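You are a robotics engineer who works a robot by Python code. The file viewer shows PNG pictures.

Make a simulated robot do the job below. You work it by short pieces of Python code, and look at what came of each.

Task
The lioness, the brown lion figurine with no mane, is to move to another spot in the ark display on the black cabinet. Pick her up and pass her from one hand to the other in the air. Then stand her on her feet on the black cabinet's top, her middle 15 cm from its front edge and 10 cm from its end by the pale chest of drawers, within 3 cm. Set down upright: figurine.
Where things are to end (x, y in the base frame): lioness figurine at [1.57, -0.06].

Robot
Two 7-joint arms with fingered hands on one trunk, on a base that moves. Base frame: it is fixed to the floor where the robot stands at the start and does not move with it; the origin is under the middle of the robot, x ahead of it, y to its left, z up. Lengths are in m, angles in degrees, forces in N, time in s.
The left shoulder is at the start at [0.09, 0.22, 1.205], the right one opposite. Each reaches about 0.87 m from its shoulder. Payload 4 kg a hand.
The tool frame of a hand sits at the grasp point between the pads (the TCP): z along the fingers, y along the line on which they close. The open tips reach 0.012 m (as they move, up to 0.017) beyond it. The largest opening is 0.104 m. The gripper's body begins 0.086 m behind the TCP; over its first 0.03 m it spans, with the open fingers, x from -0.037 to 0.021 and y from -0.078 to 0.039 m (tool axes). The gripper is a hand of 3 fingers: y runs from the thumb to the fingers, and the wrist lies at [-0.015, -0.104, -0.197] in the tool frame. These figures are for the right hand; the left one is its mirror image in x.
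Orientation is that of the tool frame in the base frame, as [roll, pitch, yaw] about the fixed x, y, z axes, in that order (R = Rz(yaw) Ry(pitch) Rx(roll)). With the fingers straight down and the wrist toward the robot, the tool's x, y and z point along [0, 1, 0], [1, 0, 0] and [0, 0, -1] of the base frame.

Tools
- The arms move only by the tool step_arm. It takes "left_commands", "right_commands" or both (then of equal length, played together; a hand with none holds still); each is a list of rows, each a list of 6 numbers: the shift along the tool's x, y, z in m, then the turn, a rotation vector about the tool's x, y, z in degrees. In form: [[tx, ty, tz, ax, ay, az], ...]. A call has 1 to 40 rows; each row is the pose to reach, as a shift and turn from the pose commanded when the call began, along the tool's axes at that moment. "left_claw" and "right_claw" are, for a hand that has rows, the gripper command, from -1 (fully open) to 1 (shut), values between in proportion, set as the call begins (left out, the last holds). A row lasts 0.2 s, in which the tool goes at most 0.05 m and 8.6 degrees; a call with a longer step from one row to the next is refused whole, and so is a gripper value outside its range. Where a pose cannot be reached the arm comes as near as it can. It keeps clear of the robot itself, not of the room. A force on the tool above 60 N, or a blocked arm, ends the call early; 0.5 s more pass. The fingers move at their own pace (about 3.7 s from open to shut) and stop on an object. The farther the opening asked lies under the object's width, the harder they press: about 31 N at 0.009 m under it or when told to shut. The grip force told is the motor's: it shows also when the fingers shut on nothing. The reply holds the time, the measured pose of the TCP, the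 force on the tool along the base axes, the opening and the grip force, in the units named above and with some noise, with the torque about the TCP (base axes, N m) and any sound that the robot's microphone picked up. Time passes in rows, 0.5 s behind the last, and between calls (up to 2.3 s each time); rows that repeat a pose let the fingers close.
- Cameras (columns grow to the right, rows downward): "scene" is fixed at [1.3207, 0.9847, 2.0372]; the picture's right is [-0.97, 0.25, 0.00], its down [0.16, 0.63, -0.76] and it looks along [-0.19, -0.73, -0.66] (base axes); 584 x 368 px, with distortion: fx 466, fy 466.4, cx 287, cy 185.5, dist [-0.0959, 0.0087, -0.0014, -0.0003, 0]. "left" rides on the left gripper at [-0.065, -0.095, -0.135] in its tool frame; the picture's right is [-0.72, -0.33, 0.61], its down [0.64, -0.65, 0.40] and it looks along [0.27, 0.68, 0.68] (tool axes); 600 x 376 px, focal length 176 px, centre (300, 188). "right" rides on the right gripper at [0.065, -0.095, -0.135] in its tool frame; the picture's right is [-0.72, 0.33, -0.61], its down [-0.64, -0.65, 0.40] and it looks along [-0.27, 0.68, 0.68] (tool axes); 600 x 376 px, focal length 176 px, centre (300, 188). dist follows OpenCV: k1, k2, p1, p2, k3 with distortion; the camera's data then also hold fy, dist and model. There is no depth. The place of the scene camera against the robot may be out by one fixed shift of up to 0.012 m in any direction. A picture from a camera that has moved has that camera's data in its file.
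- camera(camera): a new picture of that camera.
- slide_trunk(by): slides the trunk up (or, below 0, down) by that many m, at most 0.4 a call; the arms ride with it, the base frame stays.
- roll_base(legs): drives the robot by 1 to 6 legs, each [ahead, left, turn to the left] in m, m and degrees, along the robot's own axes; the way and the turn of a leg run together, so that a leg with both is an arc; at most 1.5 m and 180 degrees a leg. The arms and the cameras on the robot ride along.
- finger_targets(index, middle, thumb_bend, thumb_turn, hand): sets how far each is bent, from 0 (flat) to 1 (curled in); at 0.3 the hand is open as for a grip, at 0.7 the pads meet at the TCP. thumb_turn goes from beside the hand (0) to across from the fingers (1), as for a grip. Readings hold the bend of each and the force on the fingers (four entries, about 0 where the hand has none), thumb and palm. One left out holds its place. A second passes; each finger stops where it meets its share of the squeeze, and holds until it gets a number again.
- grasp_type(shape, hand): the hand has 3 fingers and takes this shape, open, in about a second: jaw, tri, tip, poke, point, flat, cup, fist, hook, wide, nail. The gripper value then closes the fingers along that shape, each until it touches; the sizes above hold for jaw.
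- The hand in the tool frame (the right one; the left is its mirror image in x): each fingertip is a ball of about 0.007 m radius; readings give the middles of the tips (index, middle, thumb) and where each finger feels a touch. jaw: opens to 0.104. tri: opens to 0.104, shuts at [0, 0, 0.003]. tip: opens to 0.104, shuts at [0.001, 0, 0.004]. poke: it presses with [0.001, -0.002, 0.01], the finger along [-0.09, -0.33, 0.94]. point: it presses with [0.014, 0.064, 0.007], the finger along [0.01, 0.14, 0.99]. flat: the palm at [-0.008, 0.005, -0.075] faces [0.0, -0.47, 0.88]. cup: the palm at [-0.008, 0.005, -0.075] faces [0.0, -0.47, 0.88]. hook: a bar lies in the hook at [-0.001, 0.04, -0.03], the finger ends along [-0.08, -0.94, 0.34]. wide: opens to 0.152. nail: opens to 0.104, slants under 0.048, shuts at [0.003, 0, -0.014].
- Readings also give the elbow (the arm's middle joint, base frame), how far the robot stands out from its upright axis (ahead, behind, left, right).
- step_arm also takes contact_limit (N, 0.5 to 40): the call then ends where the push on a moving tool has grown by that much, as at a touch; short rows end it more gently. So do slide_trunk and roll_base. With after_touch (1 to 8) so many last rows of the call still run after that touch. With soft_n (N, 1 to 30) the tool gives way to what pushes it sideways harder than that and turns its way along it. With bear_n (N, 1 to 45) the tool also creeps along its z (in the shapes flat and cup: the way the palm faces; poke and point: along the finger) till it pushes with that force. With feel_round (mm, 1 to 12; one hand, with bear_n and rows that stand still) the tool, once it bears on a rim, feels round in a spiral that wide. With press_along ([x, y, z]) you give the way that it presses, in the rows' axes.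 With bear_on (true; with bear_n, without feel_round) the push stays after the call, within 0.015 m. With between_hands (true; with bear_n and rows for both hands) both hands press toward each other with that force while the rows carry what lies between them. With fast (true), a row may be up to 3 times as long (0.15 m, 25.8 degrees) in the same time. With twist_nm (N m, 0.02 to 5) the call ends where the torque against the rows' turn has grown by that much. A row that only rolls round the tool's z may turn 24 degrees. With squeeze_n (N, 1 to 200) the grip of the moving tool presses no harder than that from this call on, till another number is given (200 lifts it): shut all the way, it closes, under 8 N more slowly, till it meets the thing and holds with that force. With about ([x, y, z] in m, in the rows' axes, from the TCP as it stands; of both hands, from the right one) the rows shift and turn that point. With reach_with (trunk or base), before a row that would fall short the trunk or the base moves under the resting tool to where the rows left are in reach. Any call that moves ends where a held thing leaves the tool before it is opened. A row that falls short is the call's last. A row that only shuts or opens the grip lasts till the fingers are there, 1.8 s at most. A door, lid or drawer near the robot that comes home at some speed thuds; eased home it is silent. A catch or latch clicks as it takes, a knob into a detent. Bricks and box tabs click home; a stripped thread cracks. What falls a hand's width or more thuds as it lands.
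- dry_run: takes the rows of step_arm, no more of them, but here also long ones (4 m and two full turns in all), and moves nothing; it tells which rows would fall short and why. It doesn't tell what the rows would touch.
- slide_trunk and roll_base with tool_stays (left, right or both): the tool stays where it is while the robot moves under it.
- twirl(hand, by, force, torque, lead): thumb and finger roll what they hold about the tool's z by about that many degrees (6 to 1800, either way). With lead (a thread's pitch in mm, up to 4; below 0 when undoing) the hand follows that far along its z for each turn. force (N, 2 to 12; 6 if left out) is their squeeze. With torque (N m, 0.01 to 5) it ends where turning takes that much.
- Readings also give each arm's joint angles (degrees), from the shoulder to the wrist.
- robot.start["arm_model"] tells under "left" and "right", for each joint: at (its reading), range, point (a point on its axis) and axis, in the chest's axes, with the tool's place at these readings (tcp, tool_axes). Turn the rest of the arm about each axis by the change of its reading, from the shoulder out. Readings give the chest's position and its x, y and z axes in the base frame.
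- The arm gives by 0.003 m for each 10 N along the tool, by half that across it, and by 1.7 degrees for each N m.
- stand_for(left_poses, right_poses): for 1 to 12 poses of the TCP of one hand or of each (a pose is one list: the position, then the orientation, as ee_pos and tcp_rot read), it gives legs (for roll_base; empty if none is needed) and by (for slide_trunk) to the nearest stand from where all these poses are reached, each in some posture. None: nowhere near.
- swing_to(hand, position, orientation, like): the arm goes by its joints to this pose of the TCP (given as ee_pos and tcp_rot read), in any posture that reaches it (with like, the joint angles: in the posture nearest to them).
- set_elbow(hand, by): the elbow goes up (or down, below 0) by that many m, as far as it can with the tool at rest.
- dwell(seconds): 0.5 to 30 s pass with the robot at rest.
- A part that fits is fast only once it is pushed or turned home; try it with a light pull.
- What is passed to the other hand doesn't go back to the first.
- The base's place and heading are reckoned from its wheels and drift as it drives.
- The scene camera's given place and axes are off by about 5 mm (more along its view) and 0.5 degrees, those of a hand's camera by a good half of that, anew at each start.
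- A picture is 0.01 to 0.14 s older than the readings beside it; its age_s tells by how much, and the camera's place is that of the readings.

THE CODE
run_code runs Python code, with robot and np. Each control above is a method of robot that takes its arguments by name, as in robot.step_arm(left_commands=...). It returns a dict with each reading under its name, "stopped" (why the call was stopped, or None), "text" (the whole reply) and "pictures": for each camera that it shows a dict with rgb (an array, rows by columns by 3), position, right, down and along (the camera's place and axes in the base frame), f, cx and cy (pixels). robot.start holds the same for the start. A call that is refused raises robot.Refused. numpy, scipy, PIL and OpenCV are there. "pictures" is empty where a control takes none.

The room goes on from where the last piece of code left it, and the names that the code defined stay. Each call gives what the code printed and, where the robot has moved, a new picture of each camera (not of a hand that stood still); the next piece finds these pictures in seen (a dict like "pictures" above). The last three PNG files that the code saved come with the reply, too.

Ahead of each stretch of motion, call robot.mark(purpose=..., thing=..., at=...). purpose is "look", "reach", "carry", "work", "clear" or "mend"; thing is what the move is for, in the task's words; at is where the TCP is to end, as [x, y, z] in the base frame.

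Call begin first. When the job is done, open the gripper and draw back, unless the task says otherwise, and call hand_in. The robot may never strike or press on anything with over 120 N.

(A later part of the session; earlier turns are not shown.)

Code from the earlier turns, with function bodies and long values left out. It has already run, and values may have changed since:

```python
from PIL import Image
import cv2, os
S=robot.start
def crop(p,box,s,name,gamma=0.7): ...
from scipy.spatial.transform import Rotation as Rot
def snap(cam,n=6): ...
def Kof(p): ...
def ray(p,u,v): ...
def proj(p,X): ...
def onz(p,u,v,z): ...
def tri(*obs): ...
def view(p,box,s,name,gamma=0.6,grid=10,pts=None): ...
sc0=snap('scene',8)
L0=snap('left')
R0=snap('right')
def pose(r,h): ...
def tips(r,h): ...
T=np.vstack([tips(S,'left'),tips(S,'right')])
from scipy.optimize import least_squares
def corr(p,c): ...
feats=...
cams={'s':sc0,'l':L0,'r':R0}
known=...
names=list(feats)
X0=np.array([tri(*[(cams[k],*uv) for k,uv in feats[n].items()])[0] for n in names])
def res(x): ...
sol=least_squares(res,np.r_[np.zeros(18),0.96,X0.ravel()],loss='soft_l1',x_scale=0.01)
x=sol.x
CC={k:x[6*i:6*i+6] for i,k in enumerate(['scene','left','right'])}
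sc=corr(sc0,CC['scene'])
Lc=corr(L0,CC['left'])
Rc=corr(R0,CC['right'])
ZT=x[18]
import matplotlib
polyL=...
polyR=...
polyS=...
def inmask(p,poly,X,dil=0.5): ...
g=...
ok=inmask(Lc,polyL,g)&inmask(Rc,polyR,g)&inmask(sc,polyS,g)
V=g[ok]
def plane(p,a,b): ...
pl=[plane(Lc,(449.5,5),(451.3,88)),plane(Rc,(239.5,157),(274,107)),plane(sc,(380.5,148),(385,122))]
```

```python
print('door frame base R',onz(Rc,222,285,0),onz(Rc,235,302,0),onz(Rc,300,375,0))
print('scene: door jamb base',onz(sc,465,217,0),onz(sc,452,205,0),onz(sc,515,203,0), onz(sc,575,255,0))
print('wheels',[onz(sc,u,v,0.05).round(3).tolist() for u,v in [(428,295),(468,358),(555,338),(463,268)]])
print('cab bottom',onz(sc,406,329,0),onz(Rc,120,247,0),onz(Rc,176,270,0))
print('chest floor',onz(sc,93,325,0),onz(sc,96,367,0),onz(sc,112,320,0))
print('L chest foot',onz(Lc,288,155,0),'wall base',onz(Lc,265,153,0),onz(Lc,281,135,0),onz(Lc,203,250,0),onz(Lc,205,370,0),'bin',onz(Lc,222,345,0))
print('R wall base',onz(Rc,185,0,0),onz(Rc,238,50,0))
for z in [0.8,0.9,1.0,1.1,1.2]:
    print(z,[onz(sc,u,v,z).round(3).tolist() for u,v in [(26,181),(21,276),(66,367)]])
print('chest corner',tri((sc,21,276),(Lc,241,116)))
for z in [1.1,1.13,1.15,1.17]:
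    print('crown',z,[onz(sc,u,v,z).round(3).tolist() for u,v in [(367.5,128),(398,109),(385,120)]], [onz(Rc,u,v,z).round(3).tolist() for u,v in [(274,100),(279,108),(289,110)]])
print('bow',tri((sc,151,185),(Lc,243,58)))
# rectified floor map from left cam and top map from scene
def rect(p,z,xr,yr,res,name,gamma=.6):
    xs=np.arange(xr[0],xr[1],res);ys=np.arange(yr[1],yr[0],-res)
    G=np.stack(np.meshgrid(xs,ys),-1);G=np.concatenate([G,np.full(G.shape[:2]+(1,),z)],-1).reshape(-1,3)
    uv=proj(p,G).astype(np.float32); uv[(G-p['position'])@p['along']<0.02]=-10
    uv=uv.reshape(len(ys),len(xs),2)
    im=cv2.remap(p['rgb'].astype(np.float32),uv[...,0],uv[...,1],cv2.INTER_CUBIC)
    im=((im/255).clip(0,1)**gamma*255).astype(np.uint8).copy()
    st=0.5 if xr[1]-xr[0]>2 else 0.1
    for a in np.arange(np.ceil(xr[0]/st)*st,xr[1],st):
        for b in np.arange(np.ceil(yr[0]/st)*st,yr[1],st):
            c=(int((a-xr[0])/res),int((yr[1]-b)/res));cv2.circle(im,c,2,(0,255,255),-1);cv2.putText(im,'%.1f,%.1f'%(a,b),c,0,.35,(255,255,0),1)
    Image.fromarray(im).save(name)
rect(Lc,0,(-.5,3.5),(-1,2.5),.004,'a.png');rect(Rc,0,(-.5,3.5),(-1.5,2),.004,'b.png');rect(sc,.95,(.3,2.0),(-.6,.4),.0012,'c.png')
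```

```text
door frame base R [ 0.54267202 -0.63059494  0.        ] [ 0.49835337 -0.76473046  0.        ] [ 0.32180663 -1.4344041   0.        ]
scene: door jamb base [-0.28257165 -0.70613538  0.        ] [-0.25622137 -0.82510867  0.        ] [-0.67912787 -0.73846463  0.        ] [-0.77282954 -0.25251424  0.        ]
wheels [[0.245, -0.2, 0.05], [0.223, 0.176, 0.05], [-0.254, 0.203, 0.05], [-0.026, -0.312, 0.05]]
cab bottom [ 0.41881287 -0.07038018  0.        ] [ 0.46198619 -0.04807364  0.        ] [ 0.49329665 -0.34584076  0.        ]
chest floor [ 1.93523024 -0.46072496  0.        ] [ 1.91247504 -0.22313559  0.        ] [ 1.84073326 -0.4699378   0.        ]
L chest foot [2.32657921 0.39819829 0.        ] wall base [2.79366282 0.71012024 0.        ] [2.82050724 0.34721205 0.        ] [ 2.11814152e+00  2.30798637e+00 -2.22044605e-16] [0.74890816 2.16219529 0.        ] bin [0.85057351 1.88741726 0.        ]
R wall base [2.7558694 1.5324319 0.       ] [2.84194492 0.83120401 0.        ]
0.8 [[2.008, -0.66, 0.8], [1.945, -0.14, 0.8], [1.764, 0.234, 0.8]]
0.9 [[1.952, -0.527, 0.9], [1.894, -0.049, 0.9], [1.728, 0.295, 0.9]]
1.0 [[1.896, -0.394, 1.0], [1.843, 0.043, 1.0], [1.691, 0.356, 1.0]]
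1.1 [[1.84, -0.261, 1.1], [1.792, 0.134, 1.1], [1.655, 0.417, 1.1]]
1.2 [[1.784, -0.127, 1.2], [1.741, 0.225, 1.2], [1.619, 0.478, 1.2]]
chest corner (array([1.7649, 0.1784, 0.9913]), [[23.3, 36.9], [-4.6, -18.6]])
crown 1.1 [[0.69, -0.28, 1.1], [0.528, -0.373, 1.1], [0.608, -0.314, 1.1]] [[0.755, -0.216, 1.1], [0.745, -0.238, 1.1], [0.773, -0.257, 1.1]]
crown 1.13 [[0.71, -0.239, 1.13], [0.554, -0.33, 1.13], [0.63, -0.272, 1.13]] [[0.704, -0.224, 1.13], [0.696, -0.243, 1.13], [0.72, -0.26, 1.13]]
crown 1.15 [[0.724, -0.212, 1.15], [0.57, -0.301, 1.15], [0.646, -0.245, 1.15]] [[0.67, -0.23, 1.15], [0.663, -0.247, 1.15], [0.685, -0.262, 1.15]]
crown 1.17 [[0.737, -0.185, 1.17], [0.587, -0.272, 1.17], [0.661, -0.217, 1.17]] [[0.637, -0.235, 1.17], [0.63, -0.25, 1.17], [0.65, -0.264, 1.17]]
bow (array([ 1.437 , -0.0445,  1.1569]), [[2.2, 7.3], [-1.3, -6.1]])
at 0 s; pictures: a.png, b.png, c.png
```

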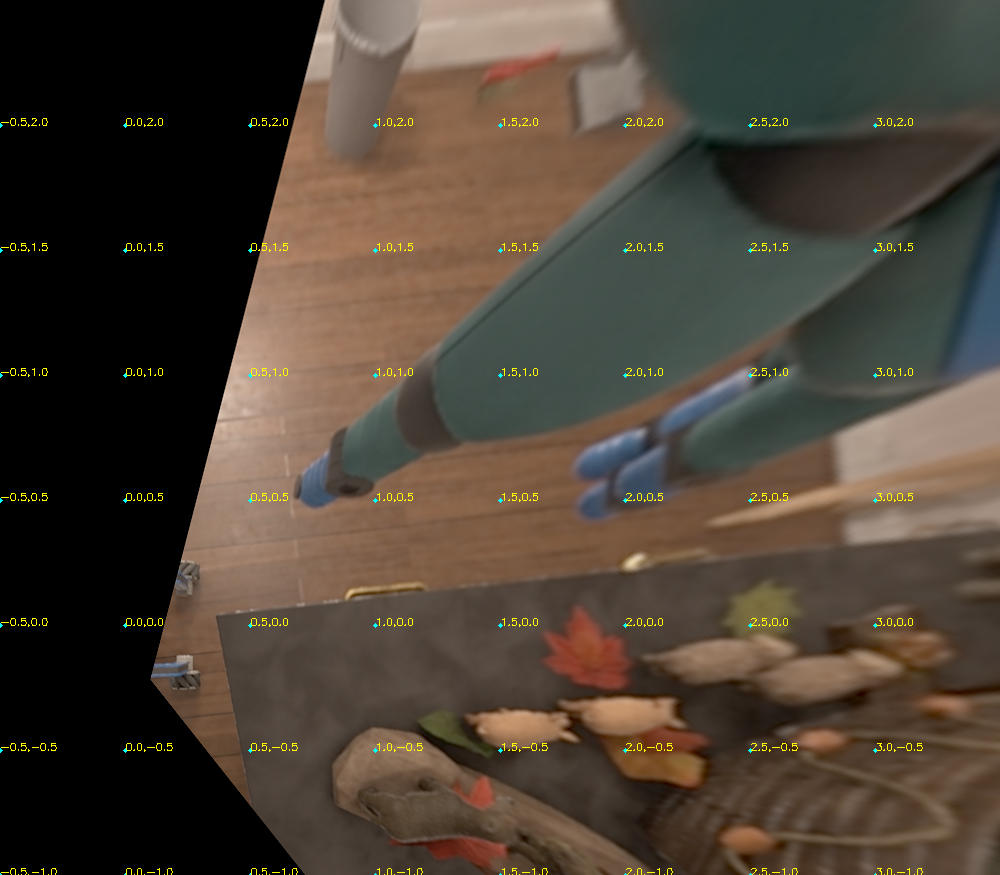

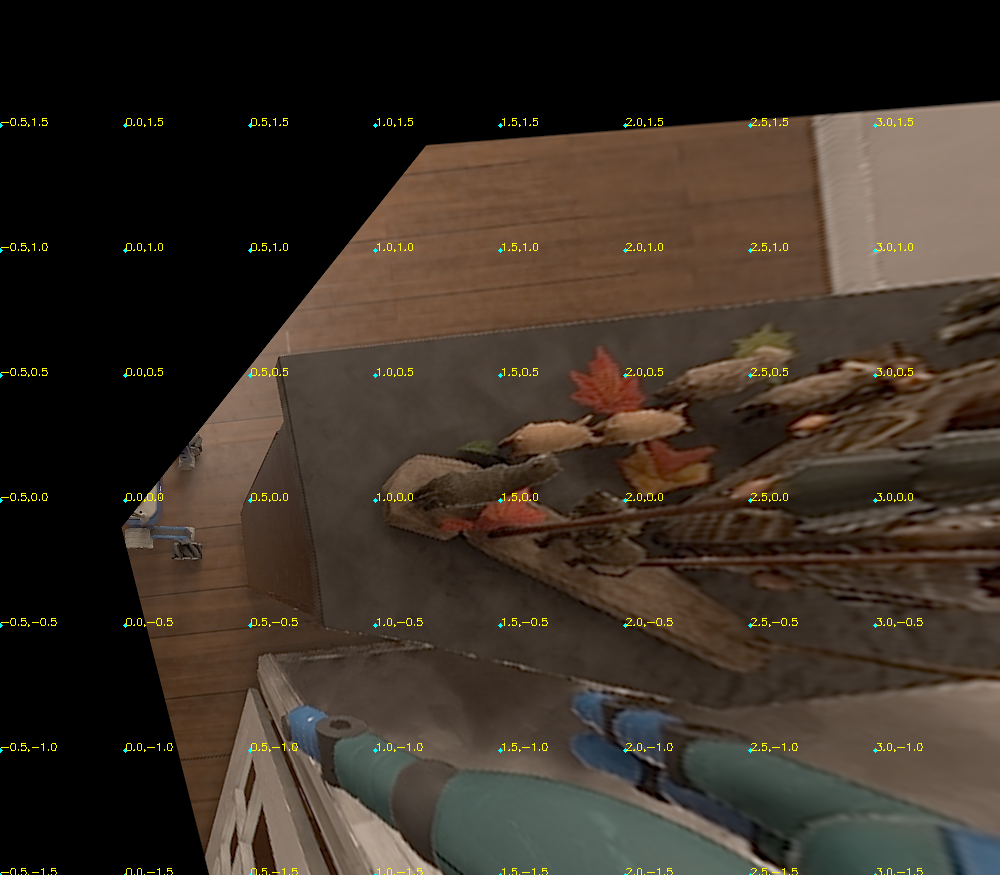

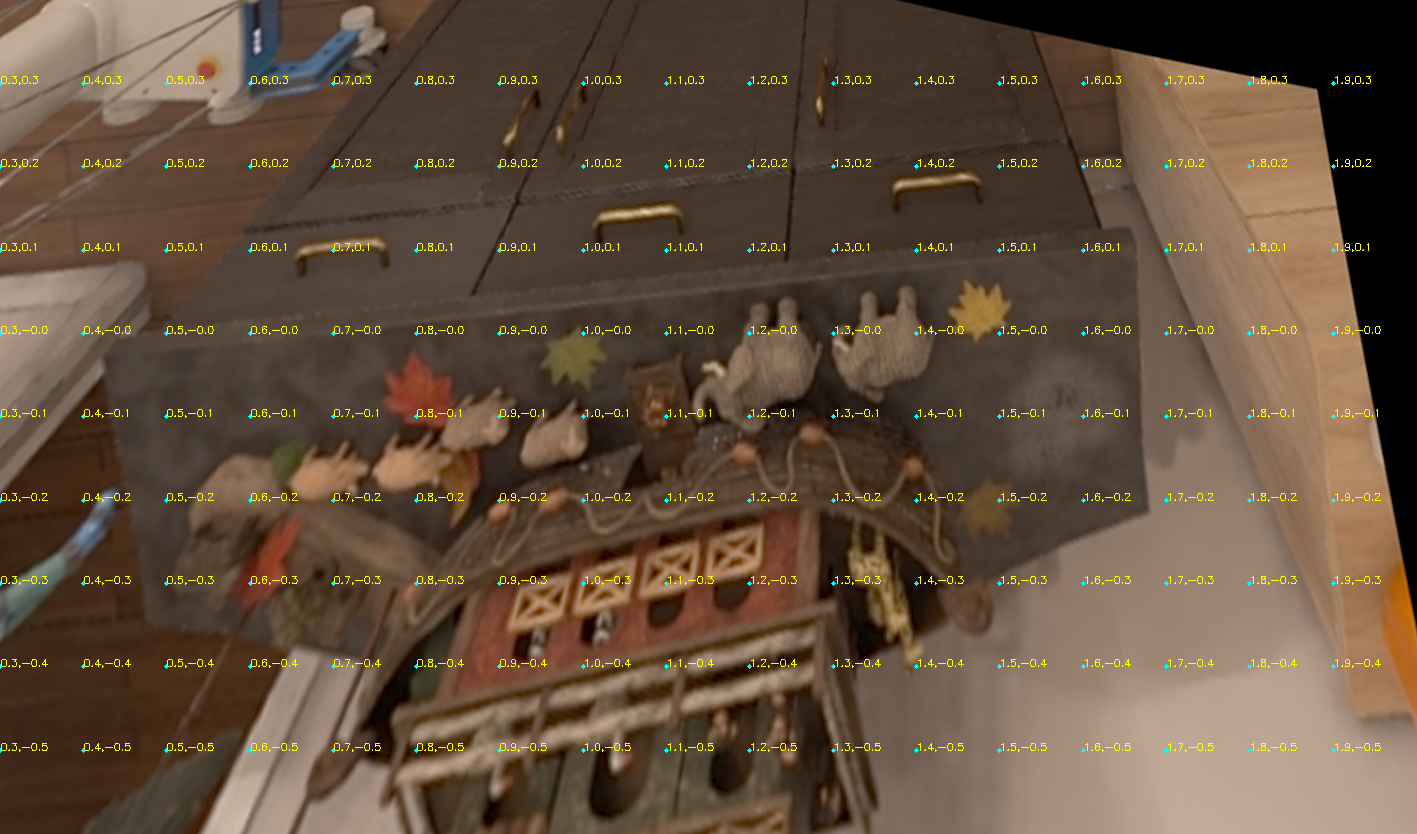

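```python
from scipy.spatial.transform import Slerp
print('leaf',tri((Lc,494,120),(Rc,224,168.5)),tri((Lc,407,127),(Rc,232,135)),tri((Lc,430,96.5),(Rc,232,135),(sc,373,157)))
def Rz(a): return Rot.from_euler('z',a,degrees=True).as_matrix()
def grip_R(head,pitch,front=False):
    # head: heading of the lioness; thumb on her left side
    f=np.array([np.cos(np.radians(head)),np.sin(np.radians(head)),0]); l=np.cross([0,0,1],f)
    c,s=np.cos(np.radians(pitch)),np.sin(np.radians(pitch))
    z=(-f if front else f)*c-np.array([0,0,s]); y=-l; return np.stack([np.cross(y,z),y,z],1)
def rows_from(p0,R0_,poses):
    return [list(map(float,np.r_[R0_.T@(p-p0),Rot.from_matrix(R0_.T@R).as_rotvec(degrees=True)])) for p,R in poses]
def path(p0,Ra,p1,Rb,n,via=None,ease=True):
    sl=Slerp([0,1],Rot.from_matrix([Ra,Rb])); out=[]
    for i in range(1,n+1):
        t=i/n; s=(0.5*t+0.5*(3*t*t-2*t**3)) if ease else t; s=min(s,1)
        p=(1-s)*p0+s*p1 if via is None else (1-s)**2*p0+2*s*(1-s)*np.array(via)+s*s*p1
        out.append((p,sl(s).as_matrix()))
    return out
def eul(R): return Rot.from_matrix(R).as_euler('xyz',degrees=True)
pR,RR=pose(S,'right'); pL,RL=pose(S,'left')
Rg=grip_R(8,45); pg=np.array([0.577,-0.203,1.022]); pre=pg-0.075*Rg[:,2]
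HH=80; Hc=np.array([0.49,-0.09,1.12]); fH=Rz(HH)[:,0]
RhR=grip_R(HH,45); RhL=grip_R(HH,45,True)
phR=Hc-0.02*fH; phL=Hc+0.02*fH; preL=phL-0.10*RhL[:,2]
ps=path(pR,RR,pre,Rg,14)+path(pre,Rg,pg,Rg,3)+path(pg,Rg,pg+[0,0,.04],Rg,2)+path(pg+[0,0,.04],Rg,phR,RhR,12)
print(robot.dry_run(right_commands=rows_from(pR,RR,ps[:19]))['text'])
print(robot.dry_run(right_commands=rows_from(pR,RR,ps))['text'])
waitL=np.array([0.50,0.09,1.21])
pl=path(pL,RL,waitL,RhL,14)+[(waitL,RhL)]*5+path(waitL,RhL,preL,RhL,12)+path(preL,RhL,phL,RhL,4)
d=robot.dry_run(right_commands=rows_from(pR,RR,ps+[ps[-1]]*4),left_commands=rows_from(pL,RL,pl));print(d)
print(preL,pre)
```

```text
leaf (array([ 0.5798, -0.2397,  0.9961]), [[0.2, 0.2], [0.1, -0.1]]) (array([ 0.6896, -0.1892,  0.9722]), [[-0.9, -1.5], [-1.1, 0.8]]) (array([ 0.6698, -0.215 ,  1.0129]), [[-6.7, 7.1], [8.6, 2.0], [3.6, 0.4]])
right hand would fall short: row 14, 15 (row 14: joint 6, 7 at its end (1 is at the shoulder); short by 0.006 m and 3.0 degrees; another posture of the arm reaches the last pose; with reach_with the robot looks for a place from which the rows are in reach)
right fingertips at the last pose, as now bent (base frame): [[0.59, -0.258, 1.066], [0.579, -0.261, 1.053], [0.569, -0.143, 1.062]]
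right hand would fall short: row 14, 15 (row 14: joint 6, 7 at its end (1 is at the shoulder); short by 0.006 m and 3.0 degrees; another posture of the arm reaches the last pose; with reach_with the robot looks for a place from which the rows are in reach)
right fingertips at the last pose, as now bent (base frame): [[0.543, -0.112, 1.124], [0.542, -0.123, 1.111], [0.427, -0.096, 1.12]]
{'stopped': None, 'text': 'right hand would fall short: row 14, 15 (row 14: joint 6, 7 at its end (1 is at the shoulder); short by 0.006 m and 3.0 degrees; another posture of the arm reaches the last pose; with reach_with the robot looks for a place from which the rows are in reach)\nleft fingertips at the last pose, as now bent (base frame): [[0.549, -0.085, 1.123], [0.552, -0.074, 1.11], [0.434, -0.06, 1.119]]\nright fingertips at the last pose, as now bent (base frame): [[0.543, -0.112, 1.124], [0.542, -0.123, 1.111], [0.427, -0.096, 1.12]]', 'right hand would fall short': 'row 14, 15 (row 14: joint 6, 7 at its end (1 is at the shoulder); short by 0.006 m and 3.0 degrees; another posture of the arm reaches the last pose; with reach_with the robot looks for a place from which the rows are in reach)', 'left fingertips at the last pose, as now bent (base frame)': [[0.549, -0.085, 1.123], [0.552, -0.074, 1.11], [0.434, -0.06, 1.119]], 'right fingertips at the last pose, as now bent (base frame)': [[0.543, -0.112, 1.124], [0.542, -0.123, 1.111], [0.427, -0.096, 1.12]], 'pictures': {}}
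[ 5.05751744e-01 -6.67420908e-04  1.19071068e+00] [ 0.52448311 -0.21038077  1.07503301]
at 0 s; pictures: scene
```

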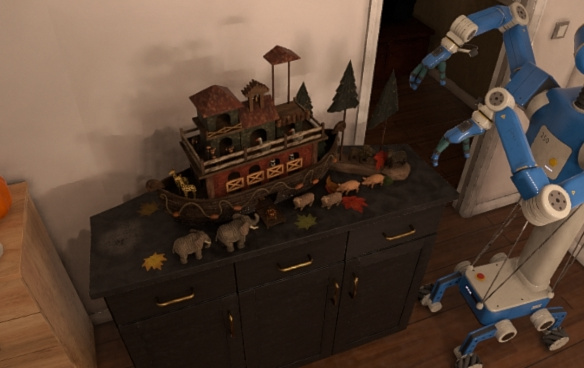

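```python
AM=S['arm_model']
def fk(h,q,r=S):
    m=AM[h]; Rm=np.eye(3); t=np.zeros(3); pts=[]
    for i in range(7):
        p=np.array(m['point'][i]);a=np.array(m['axis'][i]);a=a/np.linalg.norm(a)
        pts.append(Rm@p+t)
        Ri=Rot.from_rotvec(a*np.radians(q[i]-m['at'][i])).as_matrix()
        t=t+Rm@(p-Ri@p); Rm=Rm@Ri
    C=np.array(r['chest axes']).T; c=np.array(r['chest position'])
    return C@(Rm@np.array(m['tcp'])+t)+c, C@Rm@np.array(m['tool_axes']).T, np.array(pts)@C.T+c
print(fk('right',S['right_joint angles'])[:2])
def ik(h,p,R,q0,r=S,w=1e-4,elbow=None):
    rg=np.array(AM[h]['range'],float)
    def f(q):
        P_,R_,pts=fk(h,q,r)
        e=[P_-p,0.3*Rot.from_matrix(R_@R.T).as_rotvec(),w*(q-q0)*0.1]
        return np.concatenate(e)
    s=least_squares(f,np.clip(q0,rg[:,0]+.01,rg[:,1]-.01),bounds=(rg[:,0],rg[:,1]),max_nfev=60)
    return s.x,np.linalg.norm(s.fun[:6])
def follow(h,poses,q,r=S,every=1):
    q=np.array(q,float)
    for i,(p,R) in enumerate(poses):
        q,e=ik(h,p,R,q,r); pts=fk(h,q,r)[2]
        if i%every==0 or i==len(poses)-1: print(i+1,q.round(0),round(e,4),'elbow',pts[3].round(2),'wrist',pts[5].round(2))
    return q
np.set_printoptions(suppress=True,linewidth=200)
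follow('right',ps,S['right_joint angles'],every=2)
rng=np.random.default_rng(0); rg=np.array(AM['right']['range'])
for i in range(16):
    q,e=ik('right',pg,Rg,rng.uniform(rg[:,0],rg[:,1]))
    if e<.002: print(q.round(0),fk('right',q)[2][3].round(2))
follow('left',pl,S['left_joint angles'],every=4)
```

```text
(array([ 0.43649686, -0.34230811,  1.21380813]), array([[ 4.69908676e-04,  1.00000659e+00,  5.00386035e-05],
       [ 1.00000158e+00, -4.76865482e-04,  5.16582145e-04],
       [ 5.16604553e-04,  4.97936688e-05, -1.00000840e+00]]))
1 [ 37. 129. -17. 125. 112. -56.  37.] 0.0 elbow [ 0.04 -0.48  1.38] wrist [ 0.33 -0.35  1.4 ]
3 [ 32. 132. -15. 130. 104. -49.  57.] 0.0 elbow [ 0.04 -0.47  1.4 ] wrist [ 0.33 -0.33  1.37]
5 [ 22. 134.  -7. 135.  89. -46.  88.] 0.0 elbow [ 0.05 -0.46  1.41] wrist [ 0.33 -0.3   1.34]
7 [  4. 138.   7. 139.  73. -49. 124.] 0.0 elbow [ 0.09 -0.43  1.43] wrist [ 0.33 -0.26  1.3 ]
9 [-13. 147.  21. 139.  65. -56. 156.] 0.0 elbow [ 0.14 -0.39  1.45] wrist [ 0.33 -0.22  1.27]
11 [-42. 144.  49. 136.  61. -77. 172.] 0.0 elbow [ 0.21 -0.41  1.4 ] wrist [ 0.34 -0.17  1.23]
13 [-66. 143.  74. 130.  59. -90. 172.] 0.0278 elbow [ 0.25 -0.43  1.35] wrist [ 0.37 -0.15  1.23]
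15 [-66. 147.  71. 124.  61. -87. 172.] 0.0487 elbow [ 0.26 -0.41  1.35] wrist [ 0.4  -0.15  1.23]
17 [-66. 147.  65. 120.  58. -78. 172.] 0.0657 elbow [ 0.26 -0.42  1.35] wrist [ 0.42 -0.17  1.2 ]
19 [-66. 147.  70. 120.  59. -82. 172.] 0.0456 elbow [ 0.26 -0.41  1.35] wrist [ 0.42 -0.16  1.23]
21 [-66. 147.  70. 124.  54. -80. 172.] 0.0248 elbow [ 0.26 -0.41  1.35] wrist [ 0.4  -0.15  1.22]
23 [-66. 145.  69. 130.  47. -75. 172.] 0.0 elbow [ 0.25 -0.42  1.35] wrist [ 0.37 -0.16  1.21]
25 [-64. 137.  68. 134.  43. -63. 161.] 0.0 elbow [ 0.22 -0.45  1.34] wrist [ 0.35 -0.19  1.22]
27 [-63. 131.  68. 136.  44. -48. 148.] 0.0 elbow [ 0.19 -0.47  1.34] wrist [ 0.35 -0.21  1.23]
29 [-61. 127.  66. 135.  51. -36. 133.] 0.0 elbow [ 0.18 -0.48  1.34] wrist [ 0.35 -0.23  1.24]
31 [-59. 126.  65. 133.  60. -27. 119.] 0.0 elbow [ 0.17 -0.48  1.34] wrist [ 0.36 -0.24  1.25]
[ 28.  17. -21. 124. 154. 115. -73.] [ 0.25 -0.29  0.93]
[ 21. -23.  -1. 124. -55. -88.  76.] [ 0.19 -0.09  0.92]
[  60.   56.  -61.  126. -155.  115.  -18.] [ 0.32 -0.43  1.14]
[  60.   56.  -61.  126. -155.  115.  -18.] [ 0.32 -0.43  1.14]
[  96.   61. -101.  126. -135.   98.    7.] [ 0.34 -0.4   1.29]
[  97.   60. -103.  126.   46.  -97. -172.] [ 0.34 -0.4   1.29]
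[  21.  -23.   -1.  124.  125.   88. -104.] [ 0.19 -0.09  0.92]
[  60.   56.  -61.  126.   25. -115.  162.] [ 0.32 -0.43  1.14]
1 [  77.   33.  -37.  110.   53. -114.   70.] 0.0 elbow [0.4  0.3  1.18] wrist [0.43 0.03 1.36]
5 [  69.   38.  -26.  116.   59. -108.   70.] 0.0 elbow [0.38 0.34 1.15] wrist [0.43 0.1  1.36]
9 [  58.   40.  -11.  120.   67. -101.   67.] 0.0 elbow [0.35 0.38 1.11] wrist [0.42 0.19 1.36]
13 [ 49.  39.  -0. 121.  74. -96.  65.] 0.0 elbow [0.33 0.39 1.07] wrist [0.42 0.25 1.34]
17 [ 48.  39.   1. 121.  75. -95.  64.] 0.0 elbow [0.33 0.39 1.06] wrist [0.42 0.26 1.34]
21 [ 49.  38.  -0. 121.  74. -95.  65.] 0.0 elbow [0.33 0.38 1.06] wrist [0.42 0.25 1.34]
25 [ 50.  35.  -5. 121.  69. -93.  68.] 0.0 elbow [0.34 0.36 1.06] wrist [0.43 0.21 1.33]
29 [ 52.  32. -10. 121.  65. -92.  71.] 0.0 elbow [0.35 0.35 1.06] wrist [0.43 0.18 1.32]
33 [ 50.  28. -18. 122.  57. -88.  73.] 0.0 elbow [0.35 0.32 1.04] wrist [0.42 0.13 1.28]
35 [ 48.  24. -24. 123.  50. -85.  75.] 0.0 elbow [0.34 0.31 1.02] wrist [0.42 0.1  1.25]
at 0 s; pictures: none, as the robot has not moved
```

```python
def best(h,p,R,q0,r=S):
    rg=np.array(AM[h]['range'],float); mid=rg.mean(1); half=(rg[:,1]-rg[:,0])/2
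    def f(q):
        P_,R_,pts=fk(h,q,r)
        m=half-np.abs(q-mid)
        return np.concatenate([30*(P_-p),10*Rot.from_matrix(R_@R.T).as_rotvec(),0.1*np.exp(-m/20)])
    s=least_squares(f,q0,max_nfev=80); q=s.x
    return q,(half-np.abs(q-mid)).min()
for hd in [8,16]:
  for pit in [30,45,55,65]:
    for dz in [0,0.12]:
        out=[]
        for q0 in ([-60,140,70,125,55,-85,165],[97,60,-103,126,46,-97,180]):
            q,m=best('right',pg-[0,0,dz],grip_R(hd,pit),np.array(q0,float)); out.append((q.round(0).tolist(),round(m,1),fk('right',q)[2][3].round(2).tolist()))
        print(hd,pit,dz,out)
```

```text
8 30 0 [([-87.0, 157.0, 75.0, 122.0, 30.0, -97.0, 197.0], np.float64(-25.1), [0.31, -0.39, 1.27]), ([14.0, 4.0, -17.0, 127.0, -42.0, -91.0, 106.0], np.float64(16.5), [0.18, -0.23, 0.89])]
8 30 0.12 [([-99.0, 167.0, 68.0, 110.0, 20.0, -94.0, 206.0], np.float64(-34.1), [0.33, -0.37, 1.2]), ([5.0, 12.0, -24.0, 117.0, -44.0, -79.0, 127.0], np.float64(27.3), [0.12, -0.28, 0.88])]
8 45 0 [([-76.0, 157.0, 70.0, 118.0, 50.0, -89.0, 186.0], np.float64(-14.3), [0.31, -0.38, 1.31]), ([61.0, 56.0, -62.0, 126.0, 26.0, -115.0, 163.0], np.float64(0.4), [0.33, -0.43, 1.14])]
8 45 0.12 [([-89.0, 167.0, 65.0, 110.0, 38.0, -86.0, 196.0], np.float64(-24.0), [0.34, -0.35, 1.24]), ([10.0, 5.0, -18.0, 116.0, -39.0, -91.0, 108.0], np.float64(24.2), [0.16, -0.24, 0.88])]
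8 55 0 [([-70.0, 159.0, 68.0, 113.0, 63.0, -85.0, 177.0], np.float64(-11.9), [0.31, -0.37, 1.33]), ([75.0, 59.0, -74.0, 122.0, 45.0, -110.0, 166.0], np.float64(5.4), [0.34, -0.42, 1.21])]
8 55 0.12 [([-84.0, 168.0, 63.0, 107.0, 51.0, -81.0, 187.0], np.float64(-20.7), [0.34, -0.34, 1.26]), ([46.0, 47.0, -59.0, 115.0, 16.0, -110.0, 154.0], np.float64(4.6), [0.3, -0.41, 1.05])]
8 65 0 [([-68.0, 161.0, 68.0, 107.0, 74.0, -85.0, 165.0], np.float64(-13.7), [0.31, -0.35, 1.34]), ([91.0, 60.0, -89.0, 116.0, 62.0, -102.0, 164.0], np.float64(7.5), [0.35, -0.4, 1.27])]
8 65 0.12 [([-81.0, 169.0, 63.0, 102.0, 63.0, -78.0, 175.0], np.float64(-21.9), [0.34, -0.33, 1.28]), ([63.0, 51.0, -74.0, 111.0, 39.0, -106.0, 160.0], np.float64(8.8), [0.34, -0.4, 1.13])]
16 30 0 [([-85.0, 152.0, 71.0, 125.0, 24.0, -89.0, 195.0], np.float64(-23.1), [0.3, -0.41, 1.28]), ([13.0, 9.0, -15.0, 131.0, -31.0, -88.0, 104.0], np.float64(13.4), [0.17, -0.26, 0.89])]
16 30 0.12 [([-98.0, 163.0, 65.0, 113.0, 13.0, -87.0, 205.0], np.float64(-32.9), [0.32, -0.38, 1.21]), ([3.0, 17.0, -23.0, 120.0, -35.0, -73.0, 124.0], np.float64(24.4), [0.11, -0.3, 0.88])]
16 45 0 [([-73.0, 154.0, 66.0, 121.0, 45.0, -81.0, 183.0], np.float64(-11.0), [0.29, -0.39, 1.32]), ([55.0, 59.0, -56.0, 129.0, 23.0, -108.0, 155.0], np.float64(7.4), [0.3, -0.45, 1.13])]
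16 45 0.12 [([-88.0, 163.0, 62.0, 113.0, 32.0, -80.0, 194.0], np.float64(-21.9), [0.33, -0.37, 1.25]), ([9.0, 11.0, -18.0, 119.0, -30.0, -87.0, 105.0], np.float64(24.9), [0.15, -0.27, 0.88])]
16 55 0 [([-68.0, 156.0, 64.0, 117.0, 59.0, -78.0, 173.0], np.float64(-8.6), [0.29, -0.38, 1.34]), ([73.0, 63.0, -72.0, 125.0, 42.0, -104.0, 159.0], np.float64(11.4), [0.32, -0.44, 1.21])]
16 55 0.12 [([-82.0, 165.0, 60.0, 110.0, 46.0, -75.0, 184.0], np.float64(-17.9), [0.33, -0.35, 1.27]), ([41.0, 49.0, -54.0, 118.0, 12.0, -104.0, 145.0], np.float64(10.8), [0.28, -0.42, 1.04])]
16 65 0 [([-66.0, 158.0, 65.0, 110.0, 70.0, -79.0, 160.0], np.float64(-10.9), [0.3, -0.37, 1.35]), ([91.0, 63.0, -89.0, 119.0, 58.0, -97.0, 158.0], np.float64(13.8), [0.33, -0.42, 1.27])]
16 65 0.12 [([-79.0, 167.0, 60.0, 105.0, 58.0, -73.0, 172.0], np.float64(-19.5), [0.34, -0.34, 1.28]), ([62.0, 54.0, -74.0, 114.0, 35.0, -101.0, 154.0], np.float64(14.0), [0.33, -0.42, 1.13])]
at 0 s; pictures: none, as the robot has not moved
```

```python
def grip_R2(head,pitch,thumb):
    f=np.array([np.cos(np.radians(head)),np.sin(np.radians(head)),0]); l=np.cross([0,0,1],f)
    c,s=np.cos(np.radians(pitch)),np.sin(np.radians(pitch))
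    z=f*c-np.array([0,0,s]); y=-l if thumb=='L' else l; return np.stack([np.cross(y,z),y,z],1)
qR=np.array(S['right_joint angles']);qL=np.array(S['left_joint angles'])
for pit in [30,40,50]:
    q,m=best('right',pg,grip_R2(10,pit,'R'),qR);print('R pick',pit,q.round(0),round(m,1),fk('right',q)[2][[3,5]].round(2).tolist())
    q,m=best('left',pg,grip_R2(10,pit,'L'),qL);print('L pick',pit,q.round(0),round(m,1),fk('left',q)[2][[3,5]].round(2).tolist())
for H in [np.array([0.50,-0.10,1.10]),np.array([0.50,-0.03,1.08])]:
  for hd in [10,25,40]:
    q,m=best('right',H,grip_R2(hd,35,'R'),qR);print(H,hd,'R',q.round(0),round(m,1),fk('right',q)[2][[3,5]].round(2).tolist())
    for pit in [90,100]:
        q,m=best('left',H+Rz(hd)[:,0]*.036,grip_R2(hd,pit,'L'),qL);print('    L',pit,q.round(0),round(m,1),fk('left',q)[2][[3,5]].round(2).tolist())
```

```text
R pick 30 [-57. 141.  32. 113.  76.  25. -43.] 6.3 [[0.23, -0.44, 1.35], [0.43, -0.33, 1.13]]
L pick 30 [ 93.  16. -87.  97.  20. -63.  24.] 39.5 [[0.41, 0.18, 1.22], [0.4, -0.13, 1.13]]
R pick 40 [ 25.  65. -17. 115. -88.  49.  97.] 28.8 [[0.2, -0.5, 1.08], [0.46, -0.33, 1.16]]
L pick 40 [ 95.  18. -86.  94.  33. -57.  23.] 41.5 [[0.41, 0.19, 1.23], [0.42, -0.12, 1.16]]
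R pick 50 [ 34.  68. -24. 111.  97. -56. -78.] 33.4 [[0.22, -0.5, 1.11], [0.48, -0.33, 1.18]]
L pick 50 [ 96.  20. -84.  91.  46. -51.  18.] 42.9 [[0.41, 0.19, 1.24], [0.45, -0.12, 1.18]]
[ 0.5 -0.1  1.1] 10 R [ 30.  51. -11. 137.  68. -66. -55.] 6.9 [[0.24, -0.45, 1.04], [0.37, -0.23, 1.23]]
    L 90 [ 93.  39. -69.  90. 106. -59. -11.] 54.3 [[0.4, 0.3, 1.26], [0.53, 0.01, 1.3]]
    L 100 [ 89.  36. -65.  82. 112. -66. -15.] 49.2 [[0.4, 0.29, 1.24], [0.57, 0.02, 1.29]]
[ 0.5 -0.1  1.1] 25 R [ 59.  87. -53. 131. -65.  27.  92.] 13.3 [[0.21, -0.52, 1.23], [0.41, -0.26, 1.23]]
    L 90 [ 96.  43. -74.  98.  96. -55.  11.] 46.5 [[0.39, 0.32, 1.28], [0.5, 0.02, 1.3]]
    L 100 [ 91.  42. -69.  92. 104. -58.   6.] 52.1 [[0.39, 0.32, 1.26], [0.53, 0.03, 1.29]]
[ 0.5 -0.1  1.1] 40 R [ 35.  59. -15. 120. 111. -64. -99.] 24.5 [[0.24, -0.48, 1.08], [0.45, -0.28, 1.23]]
    L 90 [100.  45. -78. 104.  86. -55.  35.] 40.2 [[0.38, 0.32, 1.3], [0.47, 0.01, 1.3]]
    L 100 [ 95.  46. -74. 101.  94. -54.  30.] 43.3 [[0.38, 0.33, 1.28], [0.5, 0.03, 1.29]]
[ 0.5  -0.03  1.08] 10 R [-56. 147.  58. 131.   3. -16.  49.] -0.2 [[0.25, -0.41, 1.37], [0.37, -0.16, 1.21]]
    L 90 [ 86.  49. -67.  97. 106. -60. -16.] 46.8 [[0.38, 0.36, 1.24], [0.53, 0.08, 1.28]]
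    L 100 [ 83.  45. -63.  89. 113. -66. -19.] 48.5 [[0.38, 0.35, 1.22], [0.57, 0.09, 1.27]]
[ 0.5  -0.03  1.08] 25 R [ 36.  45. -21. 130.  75. -62. -68.] 14.2 [[0.27, -0.42, 1.03], [0.41, -0.19, 1.21]]
    L 90 [ 89.  53. -72. 105.  97. -55.   6.] 39.3 [[0.37, 0.38, 1.26], [0.5, 0.09, 1.28]]
    L 100 [ 84.  51. -66.  99. 105. -59.   1.] 45.5 [[0.37, 0.38, 1.24], [0.53, 0.1, 1.27]]
[ 0.5  -0.03  1.08] 40 R [ 41.  52. -26. 121.  99. -59. -91.] 23.0 [[0.28, -0.44, 1.07], [0.45, -0.21, 1.21]]
    L 90 [ 93.  56. -75. 111.  85. -55.  30.] 32.7 [[0.36, 0.38, 1.28], [0.47, 0.08, 1.28]]
    L 100 [ 87.  56. -70. 107.  95. -54.  24.] 36.9 [[0.36, 0.39, 1.26], [0.5, 0.1, 1.27]]
at 0 s; pictures: none, as the robot has not moved
```

```python
Rg=grip_R2(7,38,'L'); pg=np.array([0.578,-0.203,1.022]); pre=pg-0.075*Rg[:,2]
p1=path(pL,RL,pre,Rg,16,via=[0.485,-0.17,1.13])
HH=-15; HL=np.array([0.50,-0.08,1.10]); RHL=grip_R2(HH,38,'L'); RHR=grip_R2(HH,90,'R'); HR=HL+0.036*Rz(HH)[:,0]
p2=path(pre,Rg,pg,Rg,3)+path(pg,Rg,pg+[0,0,.03],Rg,2)+path(pg+[0,0,.03],Rg,HL,RHL,10)
print(robot.dry_run(left_commands=rows_from(pL,RL,p1+p2))['text'])
follow('left',p1+p2,qL,every=3)
p3=path(pR,RR,HR+[0,0,.09],RHR,12)+path(HR+[0,0,.09],RHR,HR,RHR,4)
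follow('right',p3,qR,every=3)
print(robot.dry_run(left_commands=rows_from(pL,RL,p1+p2+[p2[-1]]*6),right_commands=rows_from(pR,RR,[(pR,RR)]*21+p3))['text'])
def steps(p0,R0_,poses):
    a=[(p0,R0_)]+poses
    return max(np.linalg.norm(a[i+1][0]-a[i][0]) for i in range(len(poses))),max(np.degrees(Rot.from_matrix(a[i][1].T@a[i+1][1]).magnitude()) for i in range(len(poses)))
print(steps(pL,RL,p1))
```

```text
every row is in reach
left fingertips at the last pose, as now bent (base frame): [[0.483, -0.135, 1.094], [0.494, -0.139, 1.107], [0.516, -0.022, 1.099]]
1 [  79.   31.  -41.  109.   52. -114.   69.] 0.0 elbow [0.4  0.29 1.19] wrist [0.42 0.01 1.35]
4 [  83.   26.  -48.  110.   47. -109.   62.] 0.0 elbow [0.41 0.25 1.2 ] wrist [ 0.39 -0.04  1.33]
7 [  87.   21.  -57.  109.   42. -101.   51.] 0.0 elbow [0.41 0.22 1.21] wrist [ 0.36 -0.09  1.3 ]
10 [ 90.  18. -65. 107.  37. -90.  38.] 0.0 elbow [0.41 0.19 1.21] wrist [ 0.35 -0.12  1.26]
13 [ 91.  18. -71. 106.  33. -78.  26.] 0.0 elbow [0.41 0.19 1.22] wrist [ 0.35 -0.13  1.22]
16 [ 92.  18. -76. 105.  32. -69.  17.] 0.0 elbow [0.41 0.19 1.22] wrist [ 0.36 -0.12  1.2 ]
19 [ 87.  19. -79.  96.  28. -58.  14.] 0.0 elbow [0.41 0.2  1.19] wrist [ 0.42 -0.12  1.16]
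22 [ 90.  22. -77.  99.  32. -59.  11.] 0.0 elbow [0.41 0.22 1.21] wrist [ 0.42 -0.11  1.19]
25 [ 89.  32. -76. 111.  36. -54.   7.] 0.0 elbow [0.41 0.27 1.23] wrist [ 0.4  -0.05  1.2 ]
28 [ 89.  45. -75. 121.  42. -46.   1.] 0.0 elbow [0.39 0.34 1.24] wrist [0.39 0.01 1.22]
31 [ 89.  54. -76. 127.  49. -39.  -6.] 0.0 elbow [0.36 0.38 1.26] wrist [0.39 0.06 1.23]
1 [ 36. 125. -13. 122. 113. -60.  29.] 0.0 elbow [ 0.05 -0.49  1.37] wrist [ 0.34 -0.35  1.41]
4 [  4. 129.  15. 117. 126. -51.  11.] 0.0 elbow [ 0.09 -0.47  1.4 ] wrist [ 0.38 -0.32  1.4 ]
7 [-22. 139.  37. 107. 146. -46. -18.] 0.0 elbow [ 0.15 -0.43  1.42] wrist [ 0.43 -0.28  1.4 ]
10 [-46. 147.  61.  94. 152. -53. -37.] 0.0 elbow [ 0.23 -0.4   1.4 ] wrist [ 0.49 -0.22  1.39]
13 [-66. 147.  84.  93. 139. -57. -37.] 0.0157 elbow [ 0.26 -0.41  1.35] wrist [ 0.51 -0.21  1.37]
16 [-66. 147.  74.  98. 141. -46. -41.] 0.0194 elbow [ 0.26 -0.41  1.35] wrist [ 0.5  -0.21  1.3 ]
every row is in reach
left fingertips at the last pose, as now bent (base frame): [[0.483, -0.135, 1.094], [0.494, -0.139, 1.107], [0.516, -0.022, 1.099]]
right fingertips at the last pose, as now bent (base frame): [[0.542, -0.03, 1.098], [0.559, -0.033, 1.097], [0.518, -0.145, 1.1]]
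(np.float64(0.021096304864328244), np.float64(7.421427173431869))
at 0 s; pictures: scene
```

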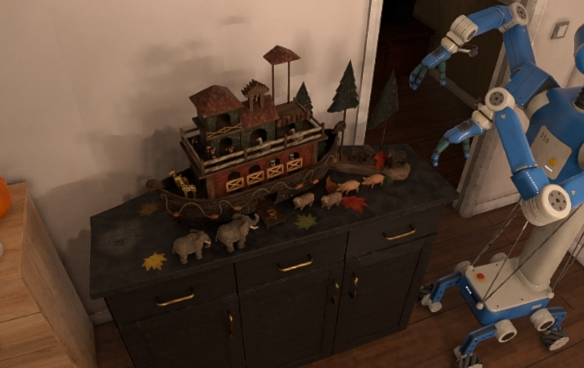

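```python
CMD={'left':(pL,RL),'right':(pR,RR)}
last=S
def go(left=None,right=None,**kw):
    global last
    a={}
    for h,ps_ in(('left',left),('right',right)):
        if ps_ is not None: a[h+'_commands']=rows_from(*CMD[h],ps_)
    r=robot.step_arm(**a,**kw); last=r
    for h,ps_ in(('left',left),('right',right)):
        if ps_ is not None:
            CMD[h]=ps_[-1] if r['stopped'] is None else pose(r,h)
    return r
robot.mark(purpose='reach',thing='lioness figurine',at=pg.tolist())
r=go(left=p1,left_claw=-0.27); print(r['text'])
L1=corr(snap('left'),CC['left']); R1=corr(snap('right'),CC['right'])
view(L1,(230,40,470,300),5,'a.png',pts=[pg]); view(R1,(150,90,300,210),9,'b.png',pts=np.vstack([pg,tips(r,'left')]))
```

```text
time: 3.8
left_ee_pos: [0.5203, -0.2099, 1.0677]
left_tcp_rot: [179.6, -52.1, 7.6]
left_contact_force: [-0.4, 0.1, -1.0]
left_moment: [0.0, 0.02, 0.0]
left_opening: 0.0642
left_finger_force: 0.1
left_shape: jaw
left_bend: [0.45, 0.45, 0.46, 0.99]
left_finger forces: [0.0, 0.0, 0.0, 0.0, 0.0, 0.0]
left_fingertips: [[-0.006, 0.0399, 0.0042], [0.0109, 0.0401, 0.0037], [0.0002, -0.0416, 0.003]]
left_joint angles: [97.9, 20.1, -81.0, 105.8, 33.5, -65.8, 23.3]
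left_elbow: [0.4094, 0.1884, 1.2544]
right_ee_pos: [0.4396, -0.3454, 1.2118]
right_tcp_rot: [-180.0, -0.1, 90.0]
right_contact_force: [-0.9, -0.3, -0.3]
right_moment: [0.02, 0.01, -0.01]
right_opening: 0.1039
right_finger_force: 0.2
right_shape: jaw
right_bend: [0.3, 0.3, 0.3, 0.97]
right_finger forces: [0.0, 0.0, 0.1, 0.0, 0.0, 0.1]
right_fingertips: [[0.0059, 0.0586, 0.0029], [-0.0112, 0.059, 0.0039], [-0.0002, -0.0592, 0.0017]]
right_joint angles: [38.5, 128.9, -17.1, 123.2, 114.4, -59.0, 31.4]
right_elbow: [0.0385, -0.4818, 1.3829]
left joints allow a turn about the tool's z of: [90.0, -100.0]
trunk travel left (down, up): [-0.604, 0.336]
robot x, y, heading: [-0.0019, -0.0025, -0.3]
stands out: [0.547, 0.305, 0.312, 0.563]
chest position: [0.0024, -0.0042, 1.189]
chest axes: [[1.0, 0.0, -0.0022], [0.0, 1.0, 0.0021], [0.0022, -0.0021, 1.0]]
at 4 s; pictures: scene, left, a.png, b.png
```

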